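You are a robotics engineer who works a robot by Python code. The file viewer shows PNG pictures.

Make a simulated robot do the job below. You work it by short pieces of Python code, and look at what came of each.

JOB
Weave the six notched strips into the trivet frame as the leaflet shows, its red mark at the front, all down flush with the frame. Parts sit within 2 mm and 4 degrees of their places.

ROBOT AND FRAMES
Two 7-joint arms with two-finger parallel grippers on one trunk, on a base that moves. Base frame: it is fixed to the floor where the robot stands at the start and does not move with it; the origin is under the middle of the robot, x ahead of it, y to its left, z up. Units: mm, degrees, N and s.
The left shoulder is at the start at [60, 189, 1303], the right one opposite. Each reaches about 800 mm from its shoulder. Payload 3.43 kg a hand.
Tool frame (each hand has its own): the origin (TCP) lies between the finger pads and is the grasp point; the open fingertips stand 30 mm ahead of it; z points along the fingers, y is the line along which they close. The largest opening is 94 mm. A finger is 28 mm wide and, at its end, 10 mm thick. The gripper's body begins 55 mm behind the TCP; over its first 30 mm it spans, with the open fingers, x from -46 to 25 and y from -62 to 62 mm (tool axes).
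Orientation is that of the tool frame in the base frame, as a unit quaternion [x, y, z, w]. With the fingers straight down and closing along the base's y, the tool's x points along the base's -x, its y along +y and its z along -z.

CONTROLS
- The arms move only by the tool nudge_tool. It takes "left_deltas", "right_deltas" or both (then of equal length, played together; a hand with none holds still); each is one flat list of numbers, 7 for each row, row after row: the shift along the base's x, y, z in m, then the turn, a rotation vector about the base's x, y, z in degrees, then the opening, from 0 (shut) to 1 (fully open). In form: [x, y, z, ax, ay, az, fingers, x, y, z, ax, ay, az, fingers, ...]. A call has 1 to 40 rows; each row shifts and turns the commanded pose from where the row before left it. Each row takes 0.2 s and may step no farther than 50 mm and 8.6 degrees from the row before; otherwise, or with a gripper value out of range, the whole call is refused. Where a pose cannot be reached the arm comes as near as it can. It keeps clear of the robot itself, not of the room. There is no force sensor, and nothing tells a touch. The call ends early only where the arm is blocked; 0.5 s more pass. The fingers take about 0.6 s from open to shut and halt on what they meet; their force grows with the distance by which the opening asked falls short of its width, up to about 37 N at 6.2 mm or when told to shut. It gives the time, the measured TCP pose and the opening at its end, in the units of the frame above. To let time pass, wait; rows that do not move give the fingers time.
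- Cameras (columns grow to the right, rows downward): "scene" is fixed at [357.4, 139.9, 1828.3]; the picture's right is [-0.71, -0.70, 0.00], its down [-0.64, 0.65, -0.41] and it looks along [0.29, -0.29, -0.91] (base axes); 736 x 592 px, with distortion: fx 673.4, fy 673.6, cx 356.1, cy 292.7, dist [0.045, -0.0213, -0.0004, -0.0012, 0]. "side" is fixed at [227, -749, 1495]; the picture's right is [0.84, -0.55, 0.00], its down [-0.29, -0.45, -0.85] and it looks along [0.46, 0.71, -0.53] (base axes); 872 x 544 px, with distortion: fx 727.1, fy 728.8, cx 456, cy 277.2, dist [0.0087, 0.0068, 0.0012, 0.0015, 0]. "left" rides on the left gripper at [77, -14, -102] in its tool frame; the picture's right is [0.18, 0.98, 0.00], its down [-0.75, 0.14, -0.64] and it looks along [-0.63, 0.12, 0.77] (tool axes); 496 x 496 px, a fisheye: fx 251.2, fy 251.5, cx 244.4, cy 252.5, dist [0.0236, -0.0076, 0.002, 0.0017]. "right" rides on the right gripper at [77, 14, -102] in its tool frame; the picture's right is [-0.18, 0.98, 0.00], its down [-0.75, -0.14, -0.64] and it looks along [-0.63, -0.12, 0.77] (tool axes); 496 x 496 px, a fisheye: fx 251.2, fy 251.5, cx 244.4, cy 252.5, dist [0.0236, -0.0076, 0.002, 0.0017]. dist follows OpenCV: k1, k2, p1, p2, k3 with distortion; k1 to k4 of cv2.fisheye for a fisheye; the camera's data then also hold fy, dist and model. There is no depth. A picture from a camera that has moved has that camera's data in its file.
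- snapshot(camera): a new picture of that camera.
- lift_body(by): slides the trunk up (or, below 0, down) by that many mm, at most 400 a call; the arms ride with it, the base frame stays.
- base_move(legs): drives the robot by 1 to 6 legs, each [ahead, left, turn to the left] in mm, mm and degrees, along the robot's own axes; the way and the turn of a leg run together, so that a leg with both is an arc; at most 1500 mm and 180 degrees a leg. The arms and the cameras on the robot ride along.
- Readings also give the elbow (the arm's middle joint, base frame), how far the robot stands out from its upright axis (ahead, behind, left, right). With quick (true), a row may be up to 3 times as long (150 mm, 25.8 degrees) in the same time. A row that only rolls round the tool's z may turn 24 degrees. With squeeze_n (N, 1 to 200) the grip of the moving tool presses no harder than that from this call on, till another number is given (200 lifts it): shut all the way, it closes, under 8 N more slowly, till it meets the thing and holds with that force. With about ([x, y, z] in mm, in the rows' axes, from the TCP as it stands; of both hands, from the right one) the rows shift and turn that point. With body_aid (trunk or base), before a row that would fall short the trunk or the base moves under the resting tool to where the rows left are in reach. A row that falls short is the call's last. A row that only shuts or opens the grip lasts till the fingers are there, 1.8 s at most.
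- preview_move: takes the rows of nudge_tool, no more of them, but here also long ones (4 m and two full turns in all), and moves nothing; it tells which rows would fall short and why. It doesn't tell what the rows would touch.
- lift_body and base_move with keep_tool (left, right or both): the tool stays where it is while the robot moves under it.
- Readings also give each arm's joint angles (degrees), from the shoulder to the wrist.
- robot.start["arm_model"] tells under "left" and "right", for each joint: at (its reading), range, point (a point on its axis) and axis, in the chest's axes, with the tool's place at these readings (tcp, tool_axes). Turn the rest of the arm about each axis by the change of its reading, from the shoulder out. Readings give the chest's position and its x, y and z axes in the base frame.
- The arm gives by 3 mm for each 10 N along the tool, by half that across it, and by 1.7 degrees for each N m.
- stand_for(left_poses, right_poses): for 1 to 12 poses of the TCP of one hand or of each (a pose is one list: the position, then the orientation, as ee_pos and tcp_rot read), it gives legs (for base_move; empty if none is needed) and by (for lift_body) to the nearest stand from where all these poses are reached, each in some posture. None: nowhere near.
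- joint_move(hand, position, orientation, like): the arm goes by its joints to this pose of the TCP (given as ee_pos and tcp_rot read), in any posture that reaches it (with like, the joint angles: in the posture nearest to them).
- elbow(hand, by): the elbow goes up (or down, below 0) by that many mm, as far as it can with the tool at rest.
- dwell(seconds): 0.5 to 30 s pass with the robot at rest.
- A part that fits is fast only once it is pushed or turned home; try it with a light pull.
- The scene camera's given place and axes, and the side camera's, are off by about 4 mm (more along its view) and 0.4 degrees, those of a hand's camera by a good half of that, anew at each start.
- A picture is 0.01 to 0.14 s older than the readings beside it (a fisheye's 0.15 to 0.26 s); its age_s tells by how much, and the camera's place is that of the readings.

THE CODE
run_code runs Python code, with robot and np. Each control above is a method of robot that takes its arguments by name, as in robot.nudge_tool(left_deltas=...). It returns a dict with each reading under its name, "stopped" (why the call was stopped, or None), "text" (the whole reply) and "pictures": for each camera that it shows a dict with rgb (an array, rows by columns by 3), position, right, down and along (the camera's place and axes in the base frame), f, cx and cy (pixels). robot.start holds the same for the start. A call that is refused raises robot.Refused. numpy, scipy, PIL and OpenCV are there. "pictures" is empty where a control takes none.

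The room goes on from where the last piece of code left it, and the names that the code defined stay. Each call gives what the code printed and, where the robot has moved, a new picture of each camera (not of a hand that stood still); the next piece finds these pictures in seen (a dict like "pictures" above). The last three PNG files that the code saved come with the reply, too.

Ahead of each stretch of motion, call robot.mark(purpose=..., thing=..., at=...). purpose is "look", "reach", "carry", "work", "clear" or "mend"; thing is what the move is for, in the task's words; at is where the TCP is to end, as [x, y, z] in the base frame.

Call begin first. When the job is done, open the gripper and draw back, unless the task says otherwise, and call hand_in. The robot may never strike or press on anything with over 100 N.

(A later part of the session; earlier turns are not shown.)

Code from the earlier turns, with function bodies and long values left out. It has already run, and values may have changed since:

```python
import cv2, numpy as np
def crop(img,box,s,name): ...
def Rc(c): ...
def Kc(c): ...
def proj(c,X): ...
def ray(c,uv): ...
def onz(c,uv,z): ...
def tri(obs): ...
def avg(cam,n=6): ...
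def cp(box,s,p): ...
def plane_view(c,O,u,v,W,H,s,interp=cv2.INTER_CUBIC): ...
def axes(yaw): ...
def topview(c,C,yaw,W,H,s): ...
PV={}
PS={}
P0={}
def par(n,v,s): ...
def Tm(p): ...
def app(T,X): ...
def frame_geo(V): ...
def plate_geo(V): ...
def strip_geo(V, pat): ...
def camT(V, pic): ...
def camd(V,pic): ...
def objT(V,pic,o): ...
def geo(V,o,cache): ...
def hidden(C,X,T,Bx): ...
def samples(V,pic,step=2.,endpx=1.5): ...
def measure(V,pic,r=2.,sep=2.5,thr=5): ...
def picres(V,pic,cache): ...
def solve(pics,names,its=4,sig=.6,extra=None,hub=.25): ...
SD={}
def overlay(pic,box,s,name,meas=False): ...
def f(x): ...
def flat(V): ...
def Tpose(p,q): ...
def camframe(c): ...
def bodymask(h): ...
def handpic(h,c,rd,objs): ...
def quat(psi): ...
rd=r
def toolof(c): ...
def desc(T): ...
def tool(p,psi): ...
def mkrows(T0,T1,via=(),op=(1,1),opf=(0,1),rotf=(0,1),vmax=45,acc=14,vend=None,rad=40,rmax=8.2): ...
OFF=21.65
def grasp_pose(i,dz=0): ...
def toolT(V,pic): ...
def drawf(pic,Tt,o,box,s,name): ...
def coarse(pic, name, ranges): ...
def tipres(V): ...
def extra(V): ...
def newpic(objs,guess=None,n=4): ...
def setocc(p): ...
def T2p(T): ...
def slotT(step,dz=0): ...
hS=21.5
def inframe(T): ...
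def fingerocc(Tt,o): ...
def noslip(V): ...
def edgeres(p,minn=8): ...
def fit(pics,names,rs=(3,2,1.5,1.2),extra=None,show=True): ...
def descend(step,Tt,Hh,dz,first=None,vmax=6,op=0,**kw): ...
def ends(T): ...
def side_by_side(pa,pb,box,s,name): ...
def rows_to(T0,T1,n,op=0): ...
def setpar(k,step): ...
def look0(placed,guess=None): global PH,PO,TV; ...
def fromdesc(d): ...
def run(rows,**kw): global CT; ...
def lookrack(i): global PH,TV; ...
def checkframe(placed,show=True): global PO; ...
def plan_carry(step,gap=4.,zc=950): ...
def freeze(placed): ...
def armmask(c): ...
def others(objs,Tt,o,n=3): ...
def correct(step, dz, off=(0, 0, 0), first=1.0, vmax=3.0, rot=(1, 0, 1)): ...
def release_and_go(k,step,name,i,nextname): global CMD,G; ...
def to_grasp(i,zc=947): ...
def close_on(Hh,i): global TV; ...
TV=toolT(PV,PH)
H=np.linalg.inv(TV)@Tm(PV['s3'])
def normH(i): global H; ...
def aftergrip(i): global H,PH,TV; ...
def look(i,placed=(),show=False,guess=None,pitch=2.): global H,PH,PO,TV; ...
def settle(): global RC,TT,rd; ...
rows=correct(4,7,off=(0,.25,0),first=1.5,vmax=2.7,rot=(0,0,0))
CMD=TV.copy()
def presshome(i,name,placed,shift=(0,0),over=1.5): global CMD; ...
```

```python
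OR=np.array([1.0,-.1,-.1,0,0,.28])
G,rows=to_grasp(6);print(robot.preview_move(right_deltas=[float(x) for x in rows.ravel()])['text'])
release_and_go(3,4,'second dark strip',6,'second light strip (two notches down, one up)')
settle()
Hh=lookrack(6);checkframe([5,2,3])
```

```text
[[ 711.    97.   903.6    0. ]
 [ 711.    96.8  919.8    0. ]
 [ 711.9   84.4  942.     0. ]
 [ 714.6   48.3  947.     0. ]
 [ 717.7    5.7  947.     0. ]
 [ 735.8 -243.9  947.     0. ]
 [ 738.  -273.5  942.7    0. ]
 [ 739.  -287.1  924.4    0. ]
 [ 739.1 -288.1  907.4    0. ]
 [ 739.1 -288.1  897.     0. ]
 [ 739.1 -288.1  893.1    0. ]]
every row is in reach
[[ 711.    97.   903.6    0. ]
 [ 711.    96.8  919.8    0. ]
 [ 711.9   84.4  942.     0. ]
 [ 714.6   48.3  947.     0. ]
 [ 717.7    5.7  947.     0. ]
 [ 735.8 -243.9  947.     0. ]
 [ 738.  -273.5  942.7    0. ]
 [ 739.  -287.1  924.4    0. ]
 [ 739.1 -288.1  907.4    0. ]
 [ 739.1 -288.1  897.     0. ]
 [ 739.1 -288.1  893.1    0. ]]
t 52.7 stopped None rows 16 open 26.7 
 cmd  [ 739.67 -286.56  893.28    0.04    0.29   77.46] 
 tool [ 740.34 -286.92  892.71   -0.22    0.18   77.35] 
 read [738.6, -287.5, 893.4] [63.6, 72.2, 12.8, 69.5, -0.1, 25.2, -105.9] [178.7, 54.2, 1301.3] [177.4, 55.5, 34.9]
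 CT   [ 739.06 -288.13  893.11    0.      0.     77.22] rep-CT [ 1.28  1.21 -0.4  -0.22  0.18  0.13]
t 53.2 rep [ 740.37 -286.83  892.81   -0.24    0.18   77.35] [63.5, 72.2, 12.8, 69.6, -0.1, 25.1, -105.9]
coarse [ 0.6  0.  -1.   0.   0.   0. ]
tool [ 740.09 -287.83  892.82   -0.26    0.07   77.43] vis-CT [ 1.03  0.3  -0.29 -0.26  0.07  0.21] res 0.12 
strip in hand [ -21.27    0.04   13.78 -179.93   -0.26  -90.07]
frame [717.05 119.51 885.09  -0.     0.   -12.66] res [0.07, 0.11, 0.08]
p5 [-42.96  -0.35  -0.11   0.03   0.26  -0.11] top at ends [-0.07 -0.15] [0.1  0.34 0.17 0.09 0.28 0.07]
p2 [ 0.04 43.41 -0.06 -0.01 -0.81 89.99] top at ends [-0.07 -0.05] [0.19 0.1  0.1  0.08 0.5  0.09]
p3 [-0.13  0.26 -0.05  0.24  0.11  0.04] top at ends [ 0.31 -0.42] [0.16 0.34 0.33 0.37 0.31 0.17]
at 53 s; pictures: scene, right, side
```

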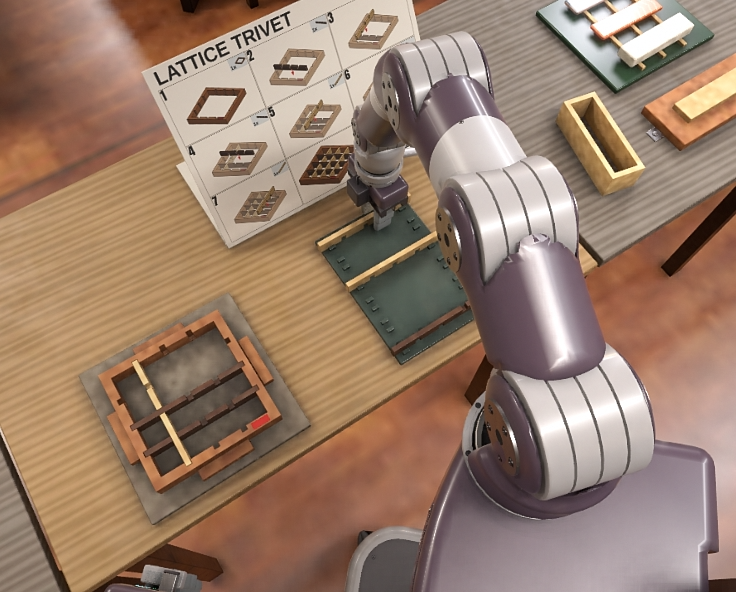

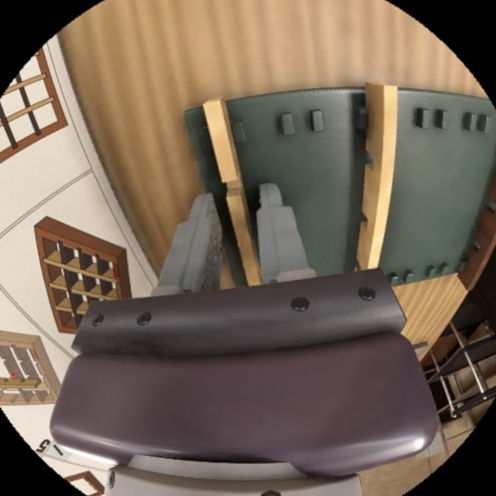

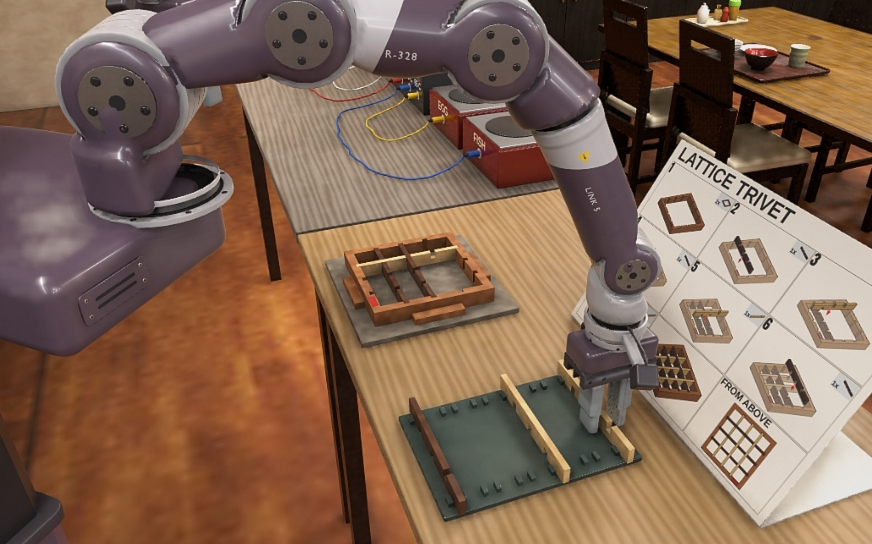

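```python
close_on(Hh,6)
OF=np.array([.2,.5,1.3,-.1,.15,.12])
Bv,rows=plan_carry(5,gap=3.5)
pv=robot.preview_move(right_deltas=[float(x) for x in rows.ravel()])['text'];print(pv)
assert rd['right_opening']>5 and 'every row' in pv and abs(T2p(H)[0]+OFF)<2
robot.mark(purpose='carry',thing='second light strip into the middle front and back slots',at=[float(x) for x in (slotT(5)@np.linalg.inv(H))[:3,3]])
run(rows);settle();PL=[5,2,3];freeze(PL);look(6,PL,guess=Bv,pitch=.2)
overlay(PH,(40,40,420,310),3.2,'a.png');overlay(PO[0],(90,330,300,500),5,'b.png');overlay(PO[1],(330,200,510,335),6,'c.png')
```

```text
shift [-0.66 -0.24 -0.  ]
t 53.7 stopped None rows 1 open 6.9 
 cmd  [ 739.67 -286.56  893.28    0.04    0.29   77.46] 
 tool [ 740.32 -287.11  892.49   -0.16    0.19   77.35] 
 read [738.5, -287.7, 893.1] [63.6, 72.3, 12.8, 69.4, -0.2, 25.3, -105.9] [178.7, 54.3, 1301.3] [177.4, 55.5, 34.9]
 CT   [ 739.06 -288.13  893.11    0.      0.     77.22] rep-CT [ 1.26  1.03 -0.63 -0.16  0.19  0.12]
tool [ 740.45 -287.81  892.87   -0.12    0.22   77.49] in hand [ -21.37   -0.21   13.77 -179.76   -0.14  -89.98] strip [ 745.3  -267.05  879.02    0.02    0.03  -12.53]
[ -21.37   -0.53   13.77 -179.76   -0.25  -89.85]
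[[ 739.1 -288.1  898.6    0. ]
 [ 739.1 -288.1  913.9    0. ]
 [ 739.  -281.6  937.4    0. ]
 [ 738.9 -251.7  949.8    7.7]
 [ 738.8 -217.2  950.    15.8]
 [ 738.7 -182.8  950.    23.9]
 [ 738.5 -148.3  950.    32. ]
 [ 738.4 -113.9  950.    40.1]
 [ 738.3  -79.4  950.    48.1]
 [ 738.1  -44.9  950.    56.2]
 [ 738.   -10.5  950.    64.3]
 [ 737.9   24.   950.    72.4]
 [ 737.8   56.5  950.    80. ]
 [ 737.7   83.3  949.6   86.3]
 [ 737.6  103.7  945.7   90.1]
 [ 737.5  113.7  935.3   90.1]
 [ 737.5  113.8  926.1   90.1]
 [ 737.5  113.8  922.6   90.1]]
every row is in reach
t 57.6 stopped None rows 18 open 6.9 
 cmd  [738.15 115.39 922.81  -0.1    0.38 167.6 ] 
 tool [736.67 114.77 922.36  -0.48   0.49 167.51] 
 read [736.9, 115.6, 922.8] [10.8, 62.8, 17.6, 77.3, 0.5, 21.6, -143.8] [177.0, 55.6, 1300.4] [177.4, 55.5, 34.9]
 CT   [737.54 113.82 922.65  -0.15   0.09 167.37] rep-CT [-0.86  0.95 -0.29 -0.33  0.41  0.15]
t 58.1 rep [736.73 114.77 922.72  -0.49   0.52 167.52] [10.8, 62.8, 17.6, 77.4, 0.5, 21.6, -143.8]
coarse [ 0.6  1.2 -1.   0.   0.   0. ]
tool [737.65 114.6  922.55  -0.53   0.36 167.59] in hand [ -21.78   -0.45   13.57 -179.88   -0.1   -89.87] res [0.13, 0.08, 0.11, 0.08] 
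frame [717.06 119.47 885.09  -0.     0.   -12.67]
p5 [-43.    -0.32  -0.11  -0.03   0.08  -0.13]
p2 [ 0.02 43.44 -0.14  0.01 -0.25 89.99]
p3 [-0.16  0.86 -0.13  0.   -0.15 -0.08]
bottom corners (far, near) [[-88.43, 0.19, 1.88], [87.53, 0.61, 2.62]] pose [-0.54  0.24 23.75 -0.24 -0.43 90.14]
vis-CT [ 0.12  0.78 -0.1  -0.38  0.27  0.23]
at 58 s; pictures: scene, right, side, a.png, b.png, c.png
```

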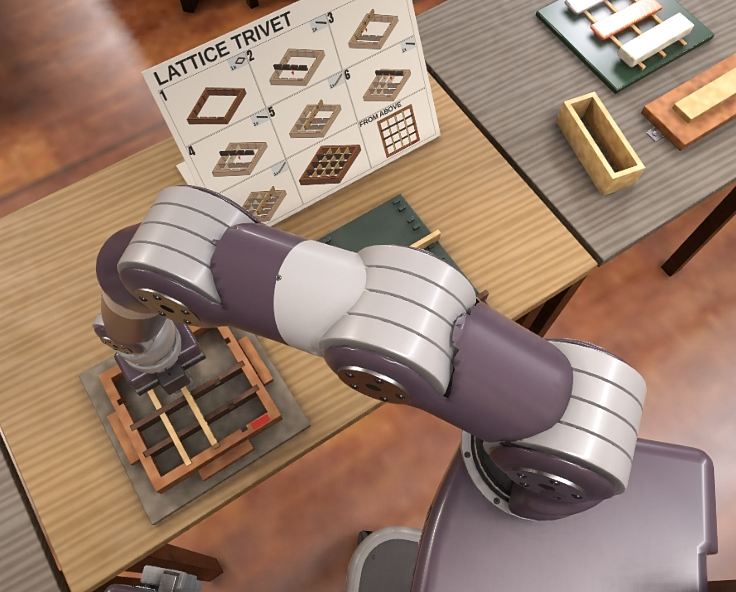

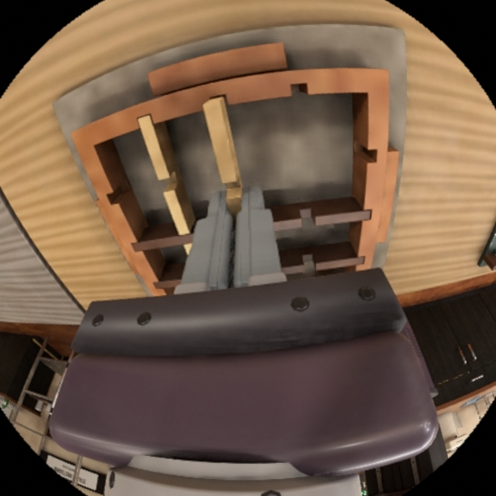

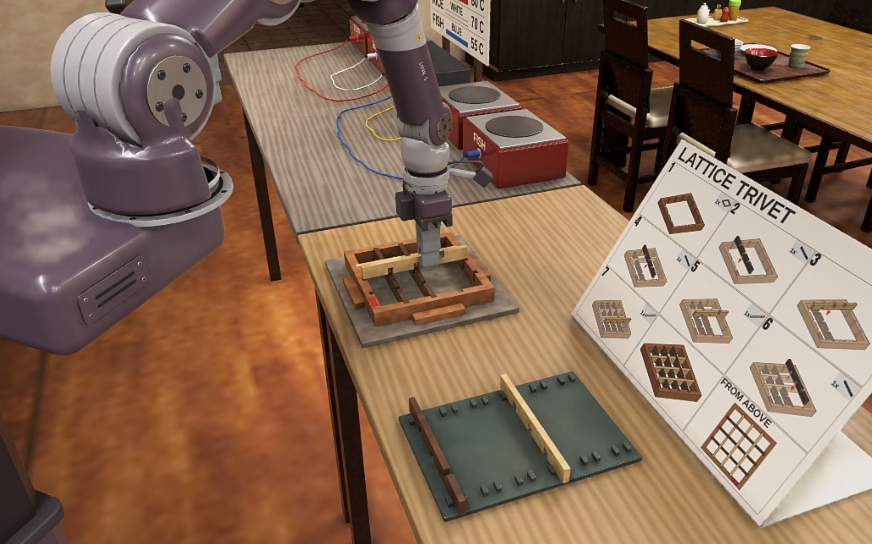

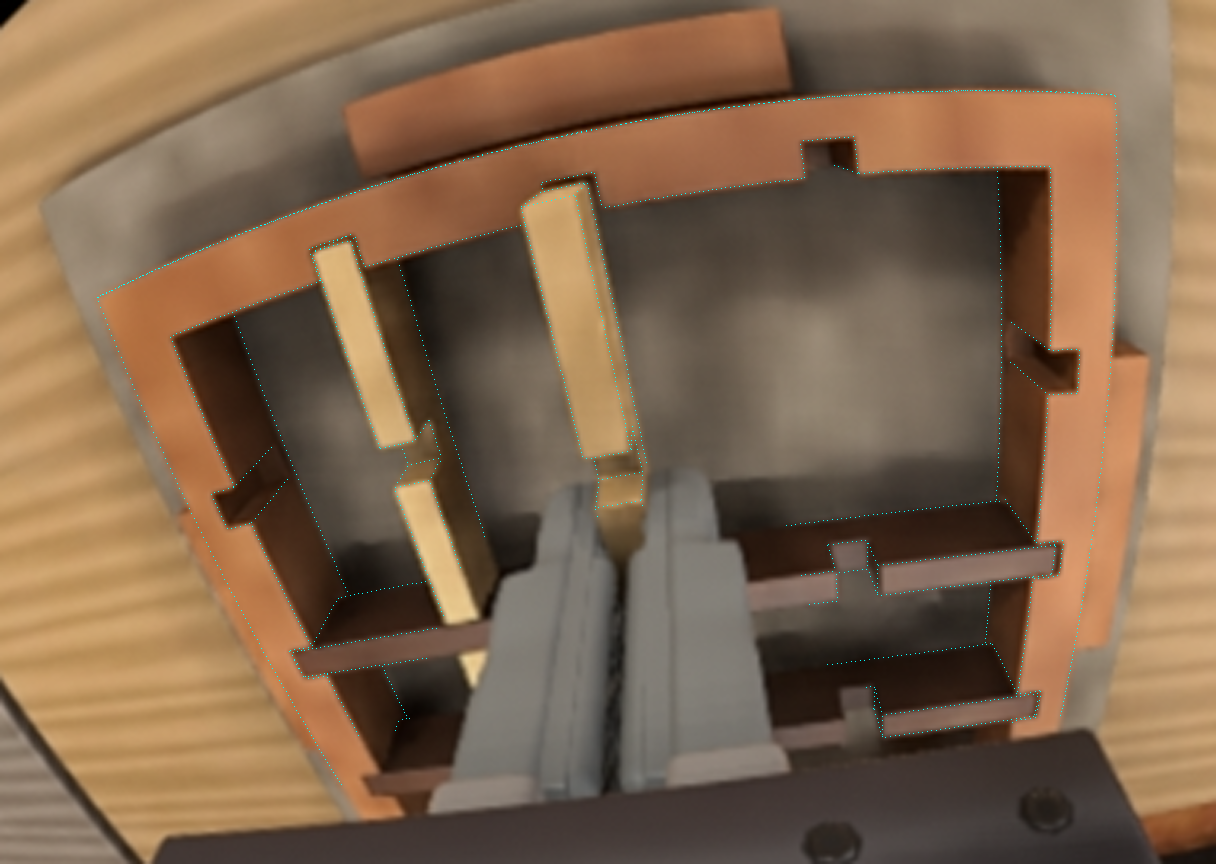

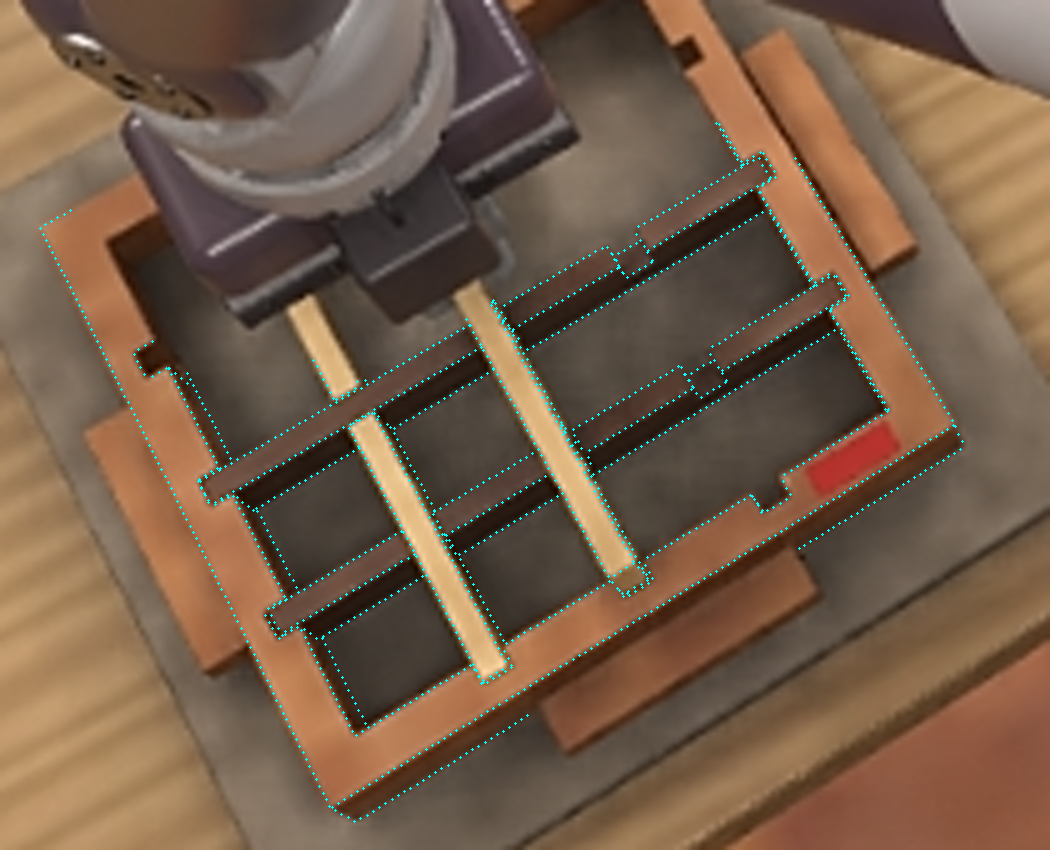

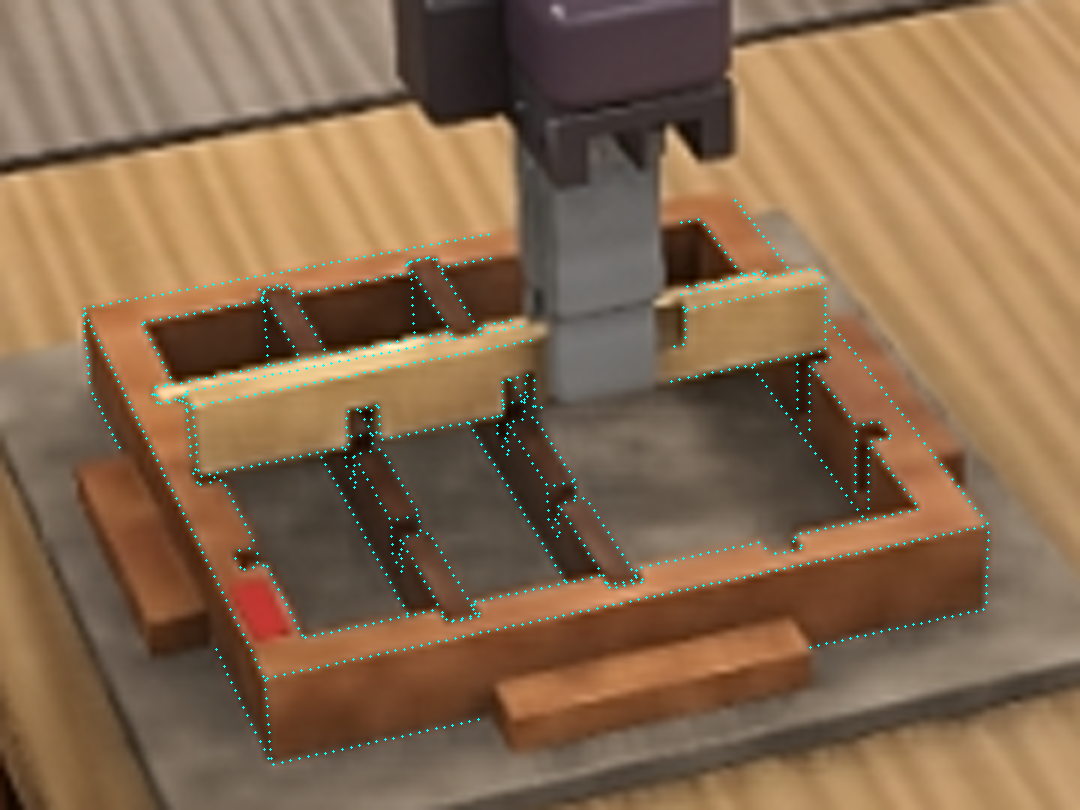

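```python
overlay(PH,(270,190,390,285),11,'a.png',True);crop(PH['c']['rgb'],(270,190,390,285),11,'b.png')
sv={n:(PV[n].copy(),P0[n].copy(),PS[n].copy()) for n in('p5','p3','p2')}
for pics,nm in(([PH],'hand'),([PO[0]],'scene'),([PO[2]],'left'),([PO[1]],'side')):
    for n in sv: PV[n]=sv[n][0].copy();P0[n]=sv[n][0].copy();P0[n][1]=0;PS[n]=np.array([.3,3,.05,.02,.3,.1])
    fit(pics,['p5','p3'],rs=(1.5,1.2),show=False);print(nm,PV['p5'][:2],SD['p5'][1],PV['p3'][:2],SD['p3'][1])
for n in sv: PV[n],P0[n],PS[n]=[a.copy() for a in sv[n]]
```

```text
hand [-43.    -0.64] 0.48471902002354766 [-0.16  0.89] 0.10852312158674648
scene [-43.01   0.  ] 2.999357809217898 [-0.18  0.15] 1.553663275416751
left [-42.97  -0.01] 2.9995499981731384 [-0.16  0.  ] 2.999767565018268
side [-42.93  -0.26] 0.5720198997691514 [-0.12 -0.12] 0.6677610973063539
at 58 s; pictures: a.png, b.png
```

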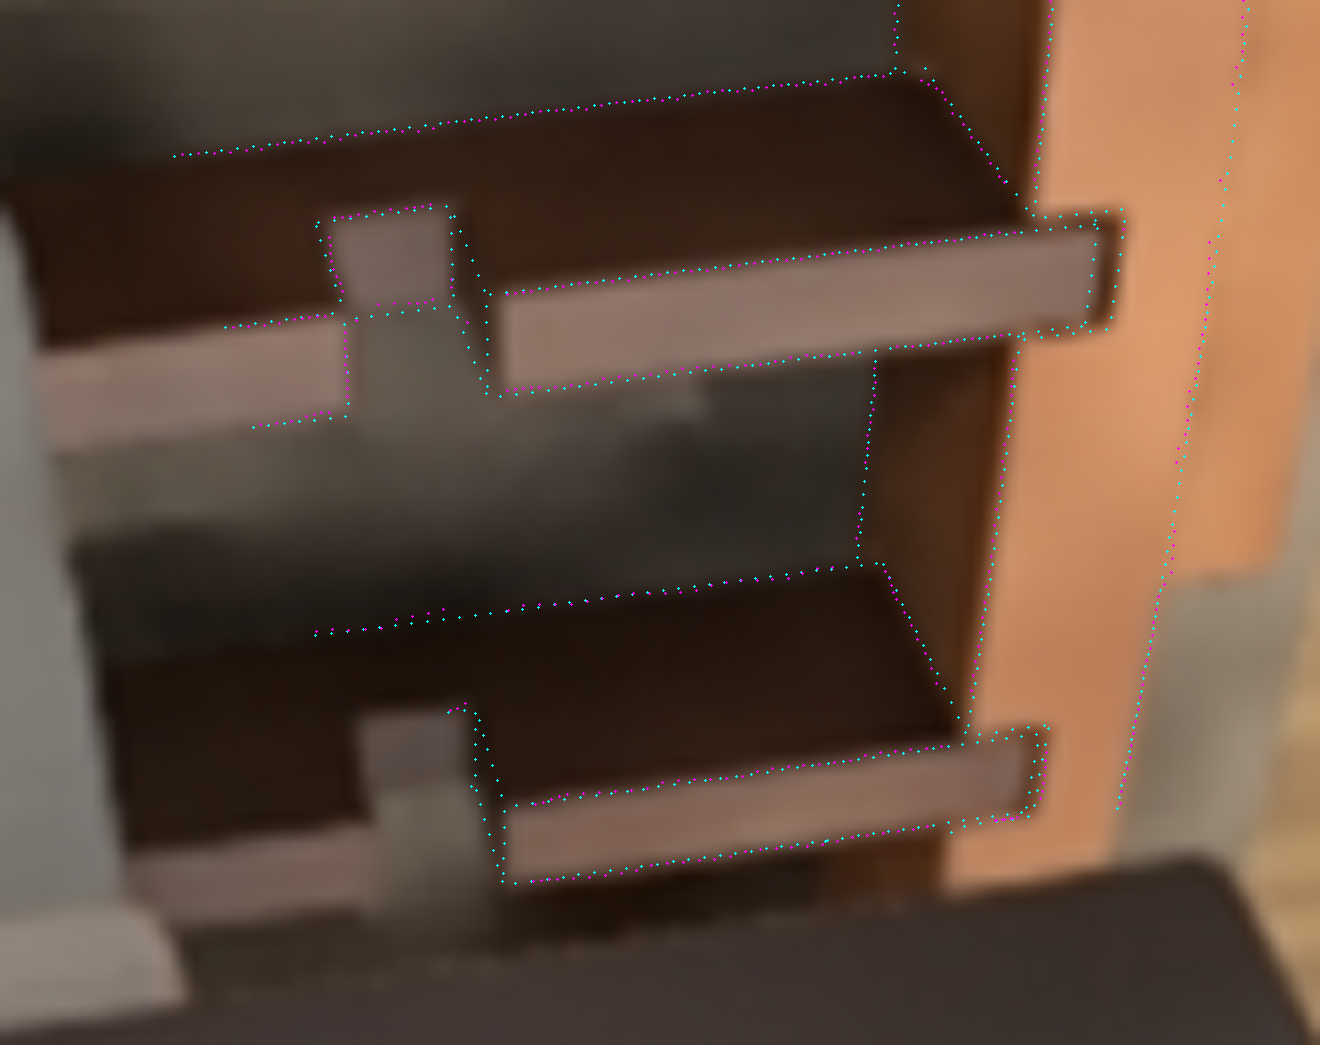

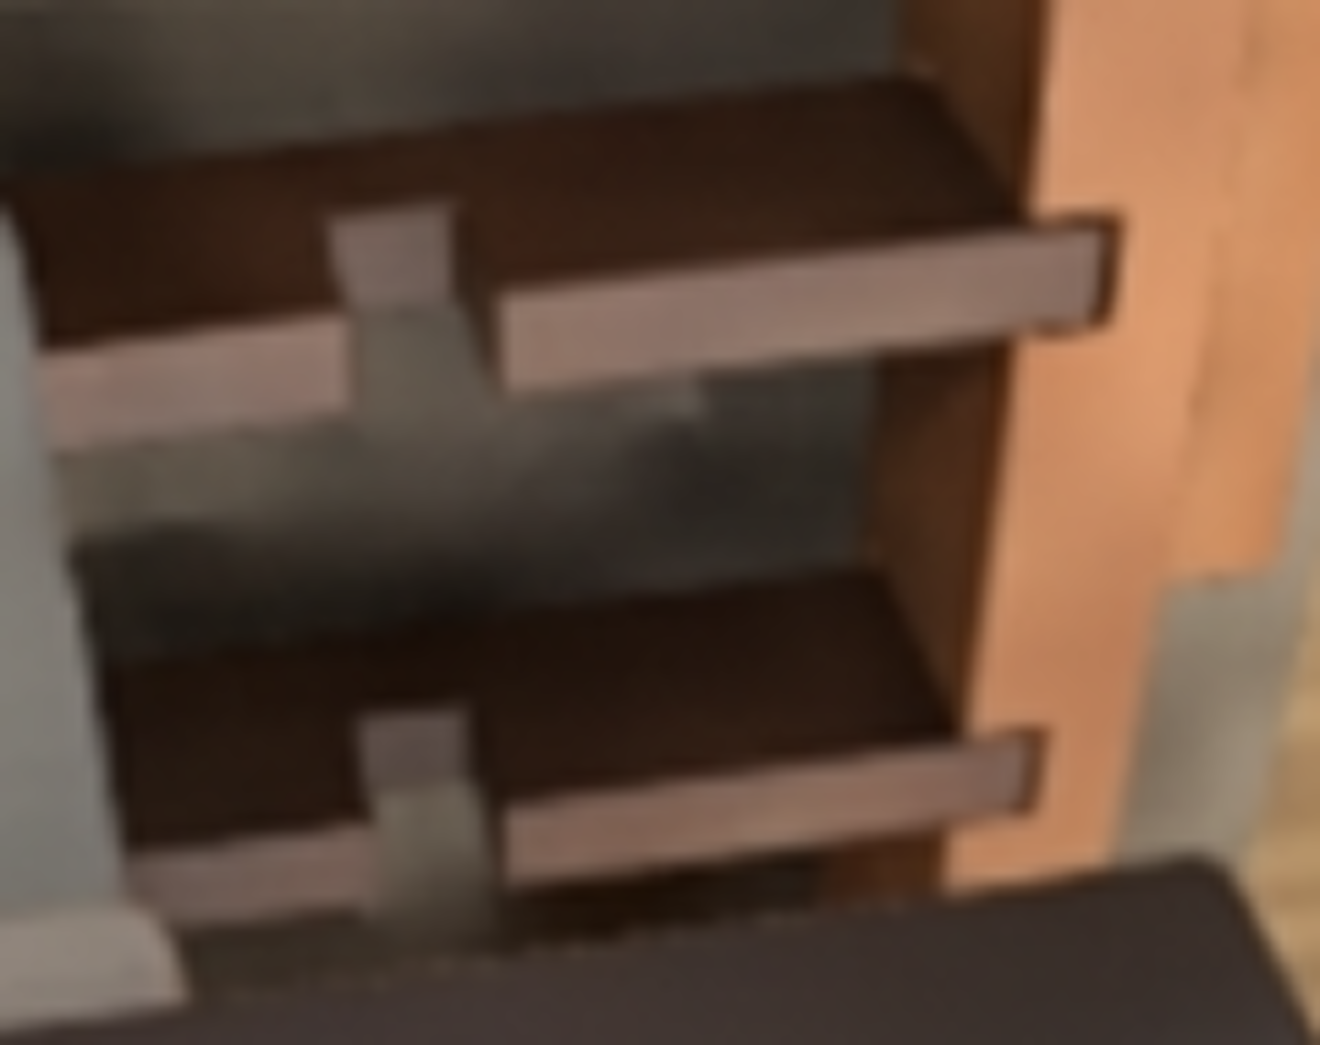

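```python
PV['p3'][1]=.4;PV['p5'][1]=-.2;freeze(PL)
for n in('p3','p5'): PS[n][1]=.05
rows=correct(5,hS+1.2,off=(0,0,0),first=1.2,rot=(0,0,0))
CMD=TV.copy();run(rows);settle();look(6,PL,pitch=.2)
```

```text
[[ 0.38 -0.45 -1.05 -0.    0.   -0.    0.  ]]
t 58.6 stopped None rows 1 open 6.9 
 cmd  [738.03 114.14 921.49  -0.53   0.36 167.59] 
 tool [735.24 114.06 921.74  -0.36   0.34 167.55] 
 read [737.0, 114.9, 922.0] [10.9, 63.0, 17.6, 77.2, 0.5, 21.6, -144.0] [177.0, 55.7, 1300.4] [177.4, 55.5, 34.9]
 CT   [737.92 113.36 921.59  -0.15   0.09 167.37] rep-CT [-2.67  0.69  0.15 -0.21  0.25  0.18]
t 59.1 rep [735.2  114.16 921.9   -0.37   0.37 167.55] [10.9, 63.0, 17.6, 77.2, 0.4, 21.6, -143.9]
coarse [ 0.  -0.6  0.   0.   0.   0. ]
tool [737.84 113.79 921.68  -0.47   0.37 167.62] in hand [ -21.6    -0.58   13.77 -179.85   -0.09  -89.88] res [0.14, 0.08, 0.12, 0.08] 
frame [717.06 119.48 885.09  -0.     0.   -12.66]
p5 [-43.01  -0.21  -0.05  -0.01   0.08  -0.13]
p2 [ 0.04 43.45 -0.1   0.02 -0.13 90.02]
p3 [-0.17  0.42 -0.15 -0.02 -0.24 -0.11]
bottom corners (far, near) [[-87.89, -0.51, 0.85], [88.06, -0.03, 1.52]] pose [ 0.01 -0.42 22.69 -0.22 -0.38 90.16]
vis-CT [-0.08  0.42  0.09 -0.33  0.29  0.25]
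at 59 s; pictures: scene, side
```

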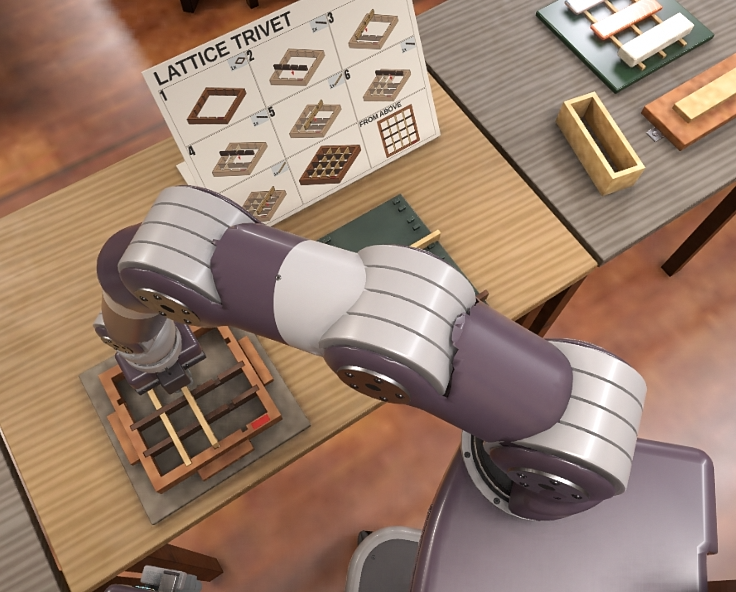

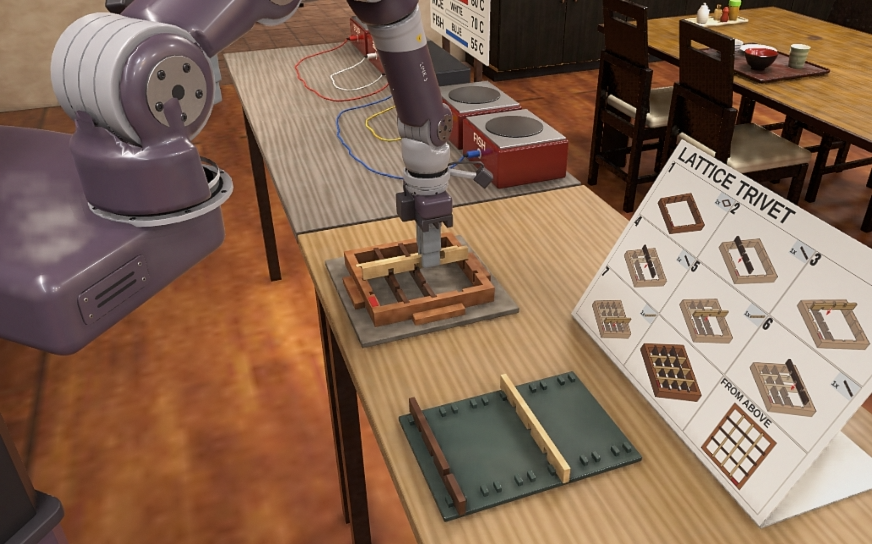

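```python
ex,ey=axes(PV['frame'][5]);d=.08*ey
rows=[[d[0]/1e3,d[1]/1e3,-.0002,0,0,-.06,0],[0,0,-.0012,0,0,0,0],[0,0,-.0024,0,0,0,0],[0,0,-.0024,0,0,0,0]]
CMD=TV.copy();run(rows);settle();look(6,PL)
```

```text
t 60.4 stopped None rows 4 open 6.9 
 cmd  [737.85 113.86 915.48  -0.47   0.37 167.56] 
 tool [736.98 113.13 916.1   -0.48   0.39 167.56] 
 read [737.0, 114.7, 915.7] [11.0, 63.8, 17.6, 76.6, 0.5, 21.3, -144.0] [177.1, 55.8, 1300.4] [177.4, 55.5, 34.9]
 CT   [737.94 113.44 915.39  -0.15   0.09 167.31] rep-CT [-0.96 -0.31  0.71 -0.33  0.3   0.25]
t 60.9 rep [736.81 113.28 915.93  -0.46   0.36 167.59] [10.9, 63.9, 17.6, 76.6, 0.5, 21.3, -144.0]
coarse [0. 0. 1. 0. 0. 0.]
tool [737.65 113.6  916.22  -0.49   0.38 167.58] in hand [ -21.48   -0.55   13.68 -179.9    -0.11  -89.85] res [0.13, 0.08, 0.12, 0.08] 
frame [717.01 119.23 885.09  -0.     0.   -12.62]
p5 [-43.01  -0.2   -0.04  -0.01   0.12  -0.13]
p2 [ 0.02 43.43 -0.09  0.   -0.17 90.  ]
p3 [-0.19  0.41 -0.16 -0.02 -0.21 -0.09]
bottom corners (far, near) [[-87.89, -0.32, -4.61], [88.06, -0.17, -3.75]] pose [-0.02 -0.39 17.32 -0.28 -0.39 90.05]
vis-CT [-0.29  0.16  0.83 -0.35  0.29  0.27]
at 61 s; pictures: scene, right, side
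```

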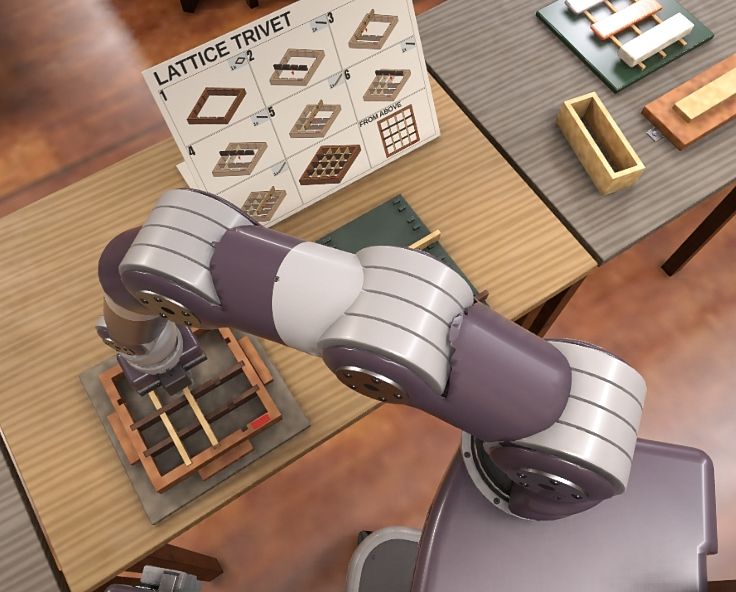

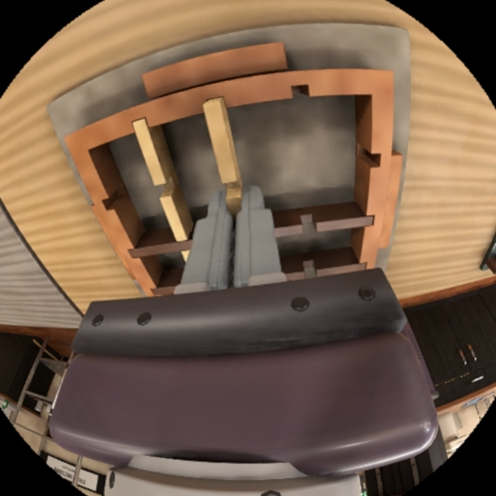

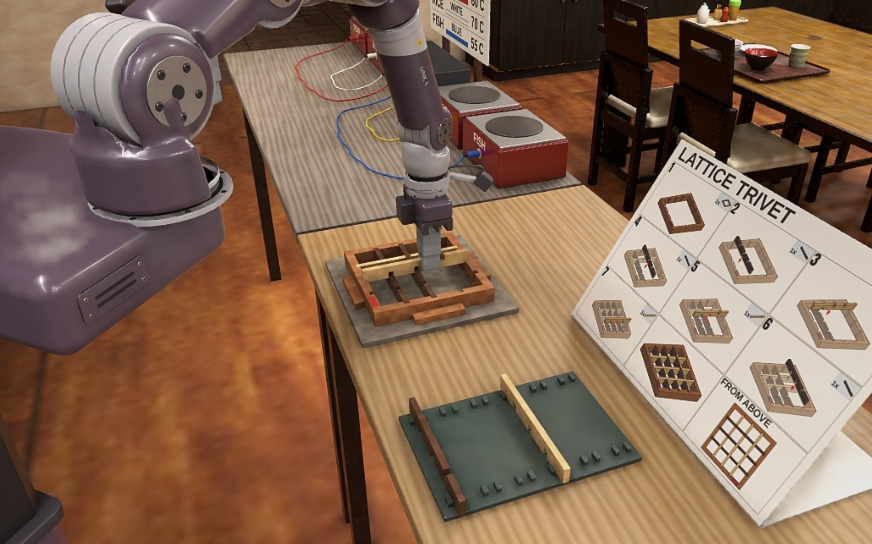

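```python
d=.28*ey
rows=[[d[0]/1e3,d[1]/1e3,-.002,0,0,0,0],[0,0,-.003,0,0,0,0]]
CMD=TV.copy();run(rows);settle();look(6,PL)
def crossings(k):
    A=np.linalg.inv(Tm(PV['frame']))@TV@H;p=PV['fd'][4]
    for c in(p,0,-p):
        X=app(A,np.array([[0,c,-hS/2]]))[0]
        for j in PL:
            B=Tm(PV['p%d'%j])
            for cc in(p,0,-p):
                Y=app(B,np.array([[0,cc,-hS/4]]))[0]
                if np.linalg.norm((X-Y)[:2])<5: print('crossing with',j,'offset x,y',(X-Y)[:2],'notch roof z',X[2].round(1))
crossings(6)
```

```text
t 61.6 stopped None rows 2 open 6.9 
 cmd  [737.71 113.88 911.22  -0.49   0.38 167.58] 
 tool [738.09 114.75 911.    -0.38   0.3  167.52] 
 read [737.4, 113.8, 911.0] [11.0, 64.9, 17.5, 75.6, 0.5, 21.3, -144.0] [176.9, 55.8, 1300.4] [177.4, 55.5, 34.9]
 CT   [738.   113.71 910.39  -0.15   0.09 167.31] rep-CT [ 0.09  1.03  0.61 -0.23  0.21  0.21]
t 62.1 rep [738.08 114.76 911.01  -0.38   0.29 167.52] [11.0, 64.9, 17.5, 75.6, 0.5, 21.3, -144.1]
coarse [ 0.  -0.6  0.   0.   0.   0. ]
tool [738.38 113.79 910.76  -0.48   0.36 167.6 ] in hand [ -21.41   -0.55   13.74 -179.85   -0.2   -89.88] res [0.15, 0.08, 0.11, 0.08] 
frame [717.37 119.39 885.09  -0.     0.   -12.52]
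p5 [-42.97  -0.2   -0.15   0.01   0.14  -0.11]
p2 [ 0.07 43.44 -0.11  0.01 -0.12 90.  ]
p3 [-0.17  0.4  -0.17 -0.03 -0.27 -0.1 ]
bottom corners (far, near) [[-87.5, -0.18, -10.02], [88.46, -0.18, -9.38]] pose [ 0.4  -0.29 11.8  -0.21 -0.28 90.  ]
vis-CT [ 0.39  0.08  0.36 -0.33  0.27  0.29]
crossing with 5 offset x,y [ 0.38 -0.03] notch roof z 0.9
crossing with 3 offset x,y [ 0.59 -0.63] notch roof z 1.0
at 62 s; pictures: scene, right, side
```

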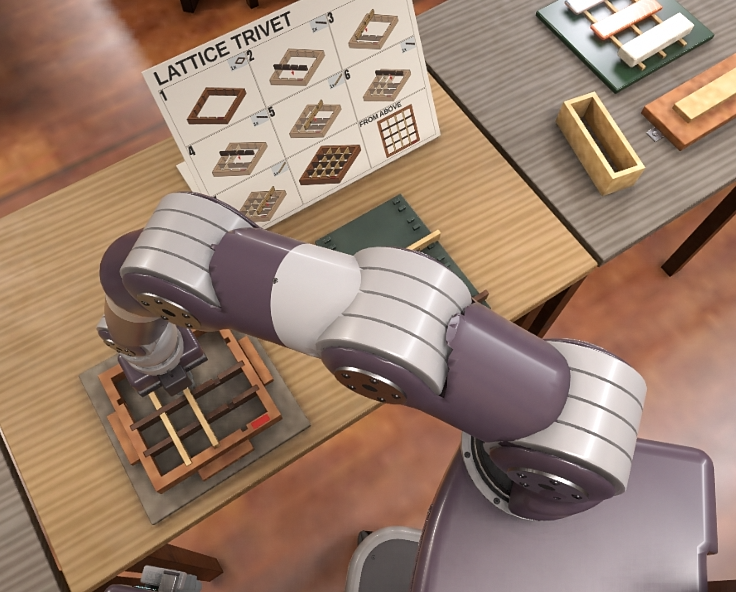

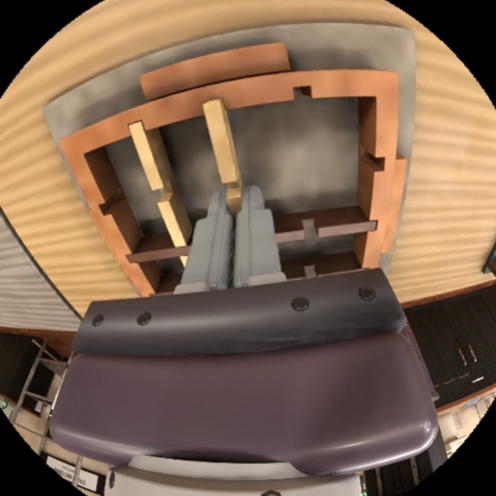

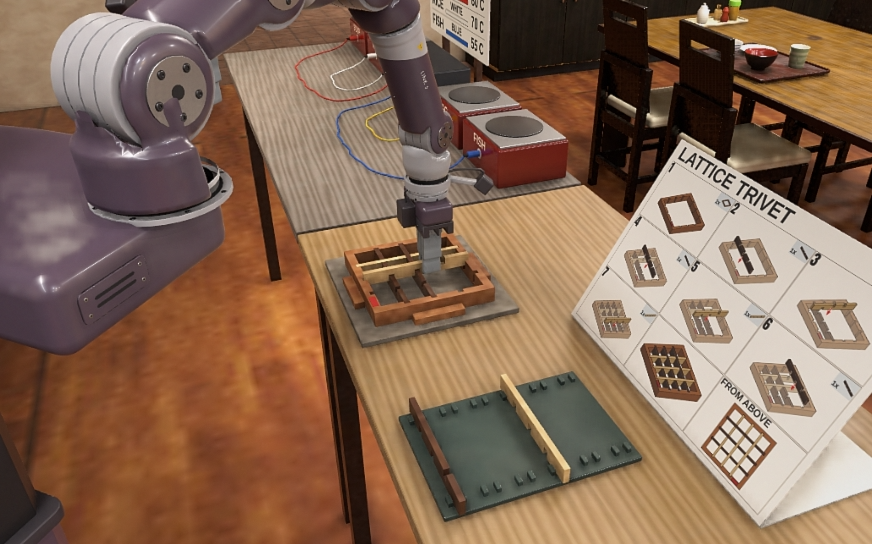

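```python
d=-.35*ex+.3*ey
rows=[[d[0]/1e3,d[1]/1e3,-.0004,0,0,0,0]]
CMD=TV.copy();run(rows);settle();look(6,PL);crossings(6)
```

```text
t 62.6 stopped None rows 1 open 6.9 
 cmd  [738.11 114.16 910.36  -0.48   0.36 167.6 ] 
 tool [736.63 115.16 910.82  -0.37   0.44 167.54] 
 read [736.5, 115.2, 910.5] [10.8, 65.0, 17.5, 75.6, 0.3, 21.3, -143.7] [176.9, 55.4, 1300.4] [177.4, 55.5, 34.9]
 CT   [737.72 114.08 909.99  -0.15   0.09 167.31] rep-CT [-1.09  1.07  0.82 -0.22  0.35  0.23]
t 63.1 rep [736.6  115.16 910.77  -0.42   0.41 167.52] [10.9, 64.9, 17.5, 75.6, 0.5, 21.2, -143.9]
coarse [0. 0. 0. 0. 0. 0.]
tool [738.33 114.47 910.53  -0.48   0.41 167.62] in hand [ -21.45   -0.49   13.67 -179.88   -0.21  -89.86] res [0.13, 0.08, 0.11, 0.08] 
frame [717.41 119.49 885.09  -0.     0.   -12.51]
p5 [-42.97  -0.2   -0.15   0.01   0.14  -0.1 ]
p2 [ 0.12 43.43 -0.11  0.   -0.1  90.01]
p3 [-0.18  0.41 -0.16 -0.02 -0.28 -0.1 ]
bottom corners (far, near) [[-87.71, 0.28, -10.32], [88.24, 0.28, -9.44]] pose [ 0.16  0.18 11.62 -0.29 -0.27 90.  ]
vis-CT [ 0.61  0.38  0.53 -0.33  0.32  0.32]
crossing with 5 offset x,y [0.15 0.43] notch roof z 0.7
crossing with 3 offset x,y [ 0.37 -0.18] notch roof z 0.9
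at 63 s; pictures: scene, side
```

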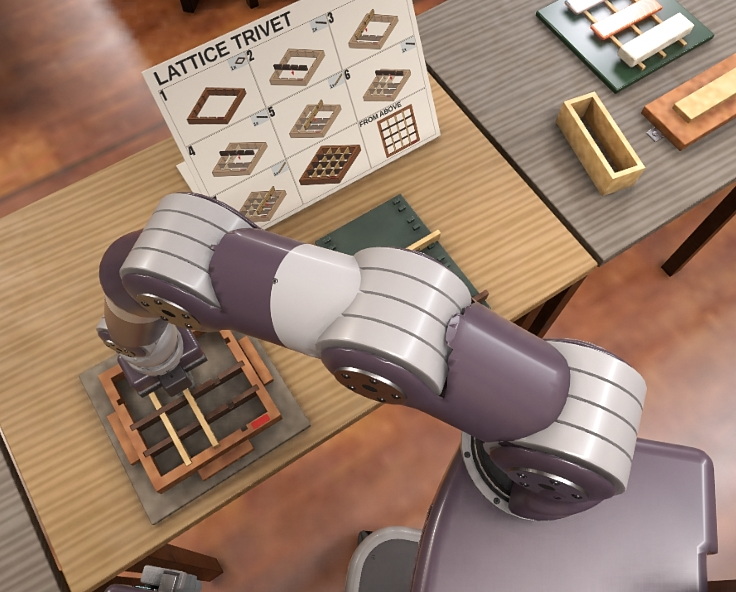

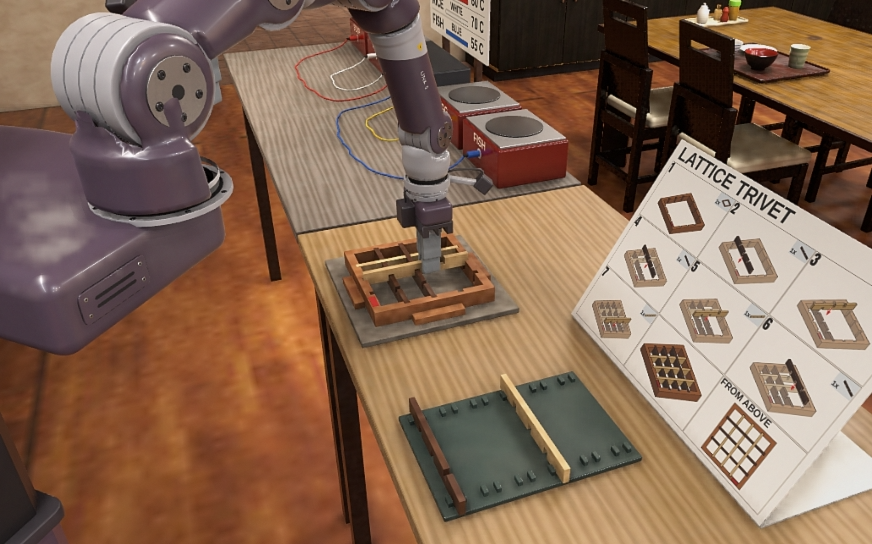

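```python
d=-.15*ex
rows=[[d[0]/1e3,d[1]/1e3,-.001,0,0,0,0],[0,0,-.0015,0,0,0,0],[0,0,-.0018,0,0,0,0]]
CMD=TV.copy();run(rows);settle();look(6,PL);crossings(6)
```

```text
t 64.2 stopped None rows 3 open 6.9 
 cmd  [738.18 114.5  906.23  -0.48   0.41 167.62] 
 tool [736.33 115.87 905.08  -0.47   0.33 167.45] 
 read [736.6, 115.6, 907.4] [10.9, 65.7, 17.5, 75.0, 0.7, 21.4, -144.2] [176.7, 55.5, 1300.4] [177.4, 55.5, 34.9]
 CT   [737.57 114.12 905.69  -0.15   0.09 167.31] rep-CT [-1.24  1.75 -0.62 -0.32  0.25  0.15]
t 64.8 rep [736.3  115.84 905.14  -0.48   0.43 167.46] [10.8, 65.6, 17.6, 75.2, 0.4, 20.9, -143.8]
coarse [0. 0. 0. 0. 0. 0.]
tool [737.9  114.63 905.75  -0.51   0.36 167.61] in hand [ -21.56   -0.42   13.61 -180.04   -0.2   -89.83] res [0.11, 0.08, 0.12, 0.08] 
frame [717.4  119.49 885.09   0.     0.   -12.51]
p5 [-43.23  -0.2   -0.12   0.01   0.19  -0.08]
p2 [ 0.06 43.43 -0.1   0.01 -0.17 89.98]
p3 [-0.21  0.4  -0.12 -0.03 -0.19 -0.1 ]
bottom corners (far, near) [[-88.23, 0.39, -15.2], [87.72, 0.24, -13.96]] pose [-0.41  0.2   6.92 -0.41 -0.31 89.96]
vis-CT [ 0.33  0.52  0.05 -0.37  0.28  0.31]
crossing with 5 offset x,y [-0.13  0.49] notch roof z -4.1
crossing with 3 offset x,y [-0.14 -0.14] notch roof z -3.8
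at 65 s; pictures: scene, right, side
```

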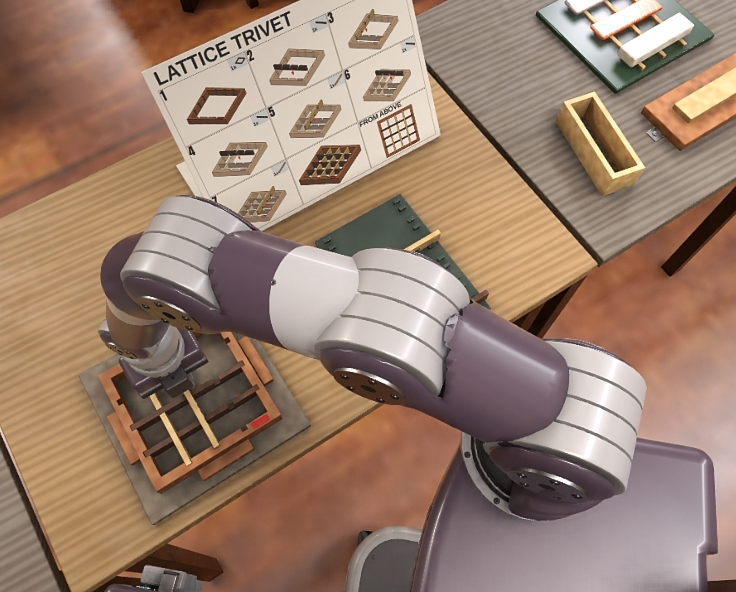

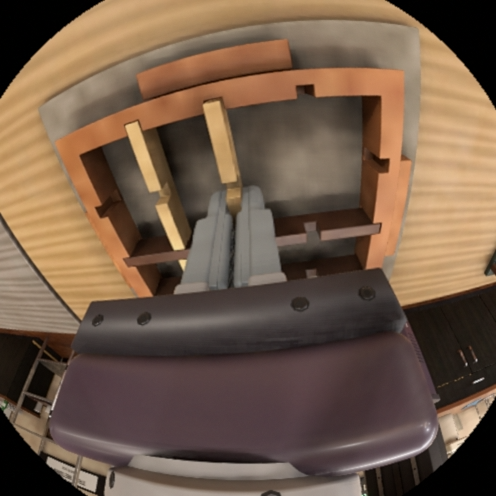

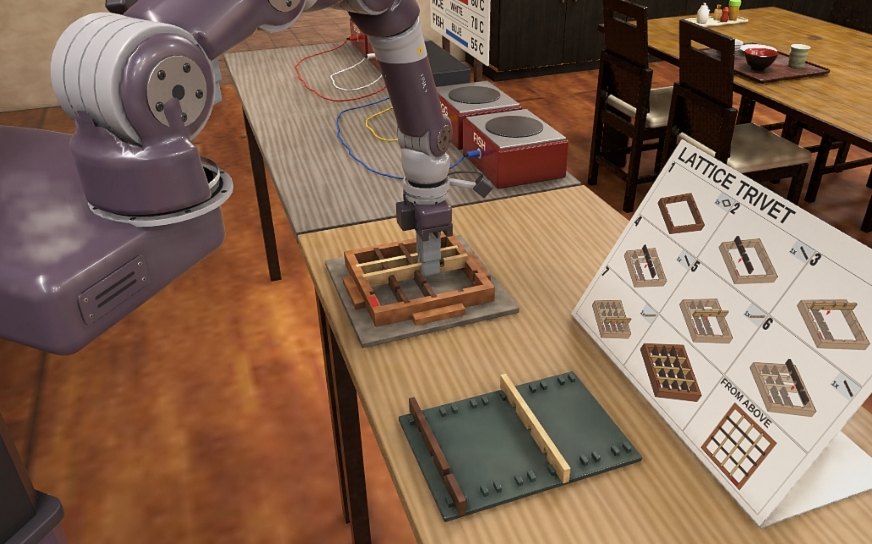

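```python
for n in('p3','p5'): PS[n][1]=.3
presshome(6,'second light strip',PL,shift=(.3,0))
crop(PO[1]['c']['rgb'],(330,220,510,335),7,'c.png')
```

```text
t 65.6 stopped None rows 3 open 6.9 
 cmd  [738.2  114.57 897.33  -0.51   0.36 167.61] 
 tool [736.22 114.55 899.37  -0.42   0.11 167.63] 
 read [736.8, 116.1, 899.5] [10.9, 67.1, 17.4, 73.9, 0.7, 21.2, -144.2] [176.9, 55.6, 1300.5] [177.4, 55.5, 34.9]
 CT   [737.87 114.05 897.27  -0.15   0.09 167.31] rep-CT [-1.65  0.5   2.09 -0.27  0.02  0.32]
t 66.1 rep [736.12 114.57 899.38  -0.44   0.1  167.63] [10.9, 67.0, 17.4, 73.9, 0.8, 21.1, -144.2]
coarse [-1.2  0.   0.   0.   0.   0. ]
tool [737.74 114.57 898.85  -0.49   0.15 167.66] in hand [ -21.4    -0.57   13.7  -179.85   -0.24  -89.9 ] res [0.13, 0.08, 0.12, 0.09] 
frame [717.4  119.52 885.09  -0.     0.   -12.46]
p5 [-43.24  -0.28  -0.14   0.02   0.18  -0.1 ]
p2 [ 0.03 43.47 -0.21  0.   -0.02 90.02]
p3 [-0.22  0.37 -0.15 -0.02 -0.22 -0.1 ]
bottom corners (far, near) [[-88.41, 0.28, -21.5], [87.54, 0.32, -21.48]] pose [-0.44  0.21  0.01 -0.01 -0.24 90.01]
vis-CT [-0.13  0.52  1.58 -0.34  0.07  0.35]
at 66 s; pictures: scene, right, side, c.png
```

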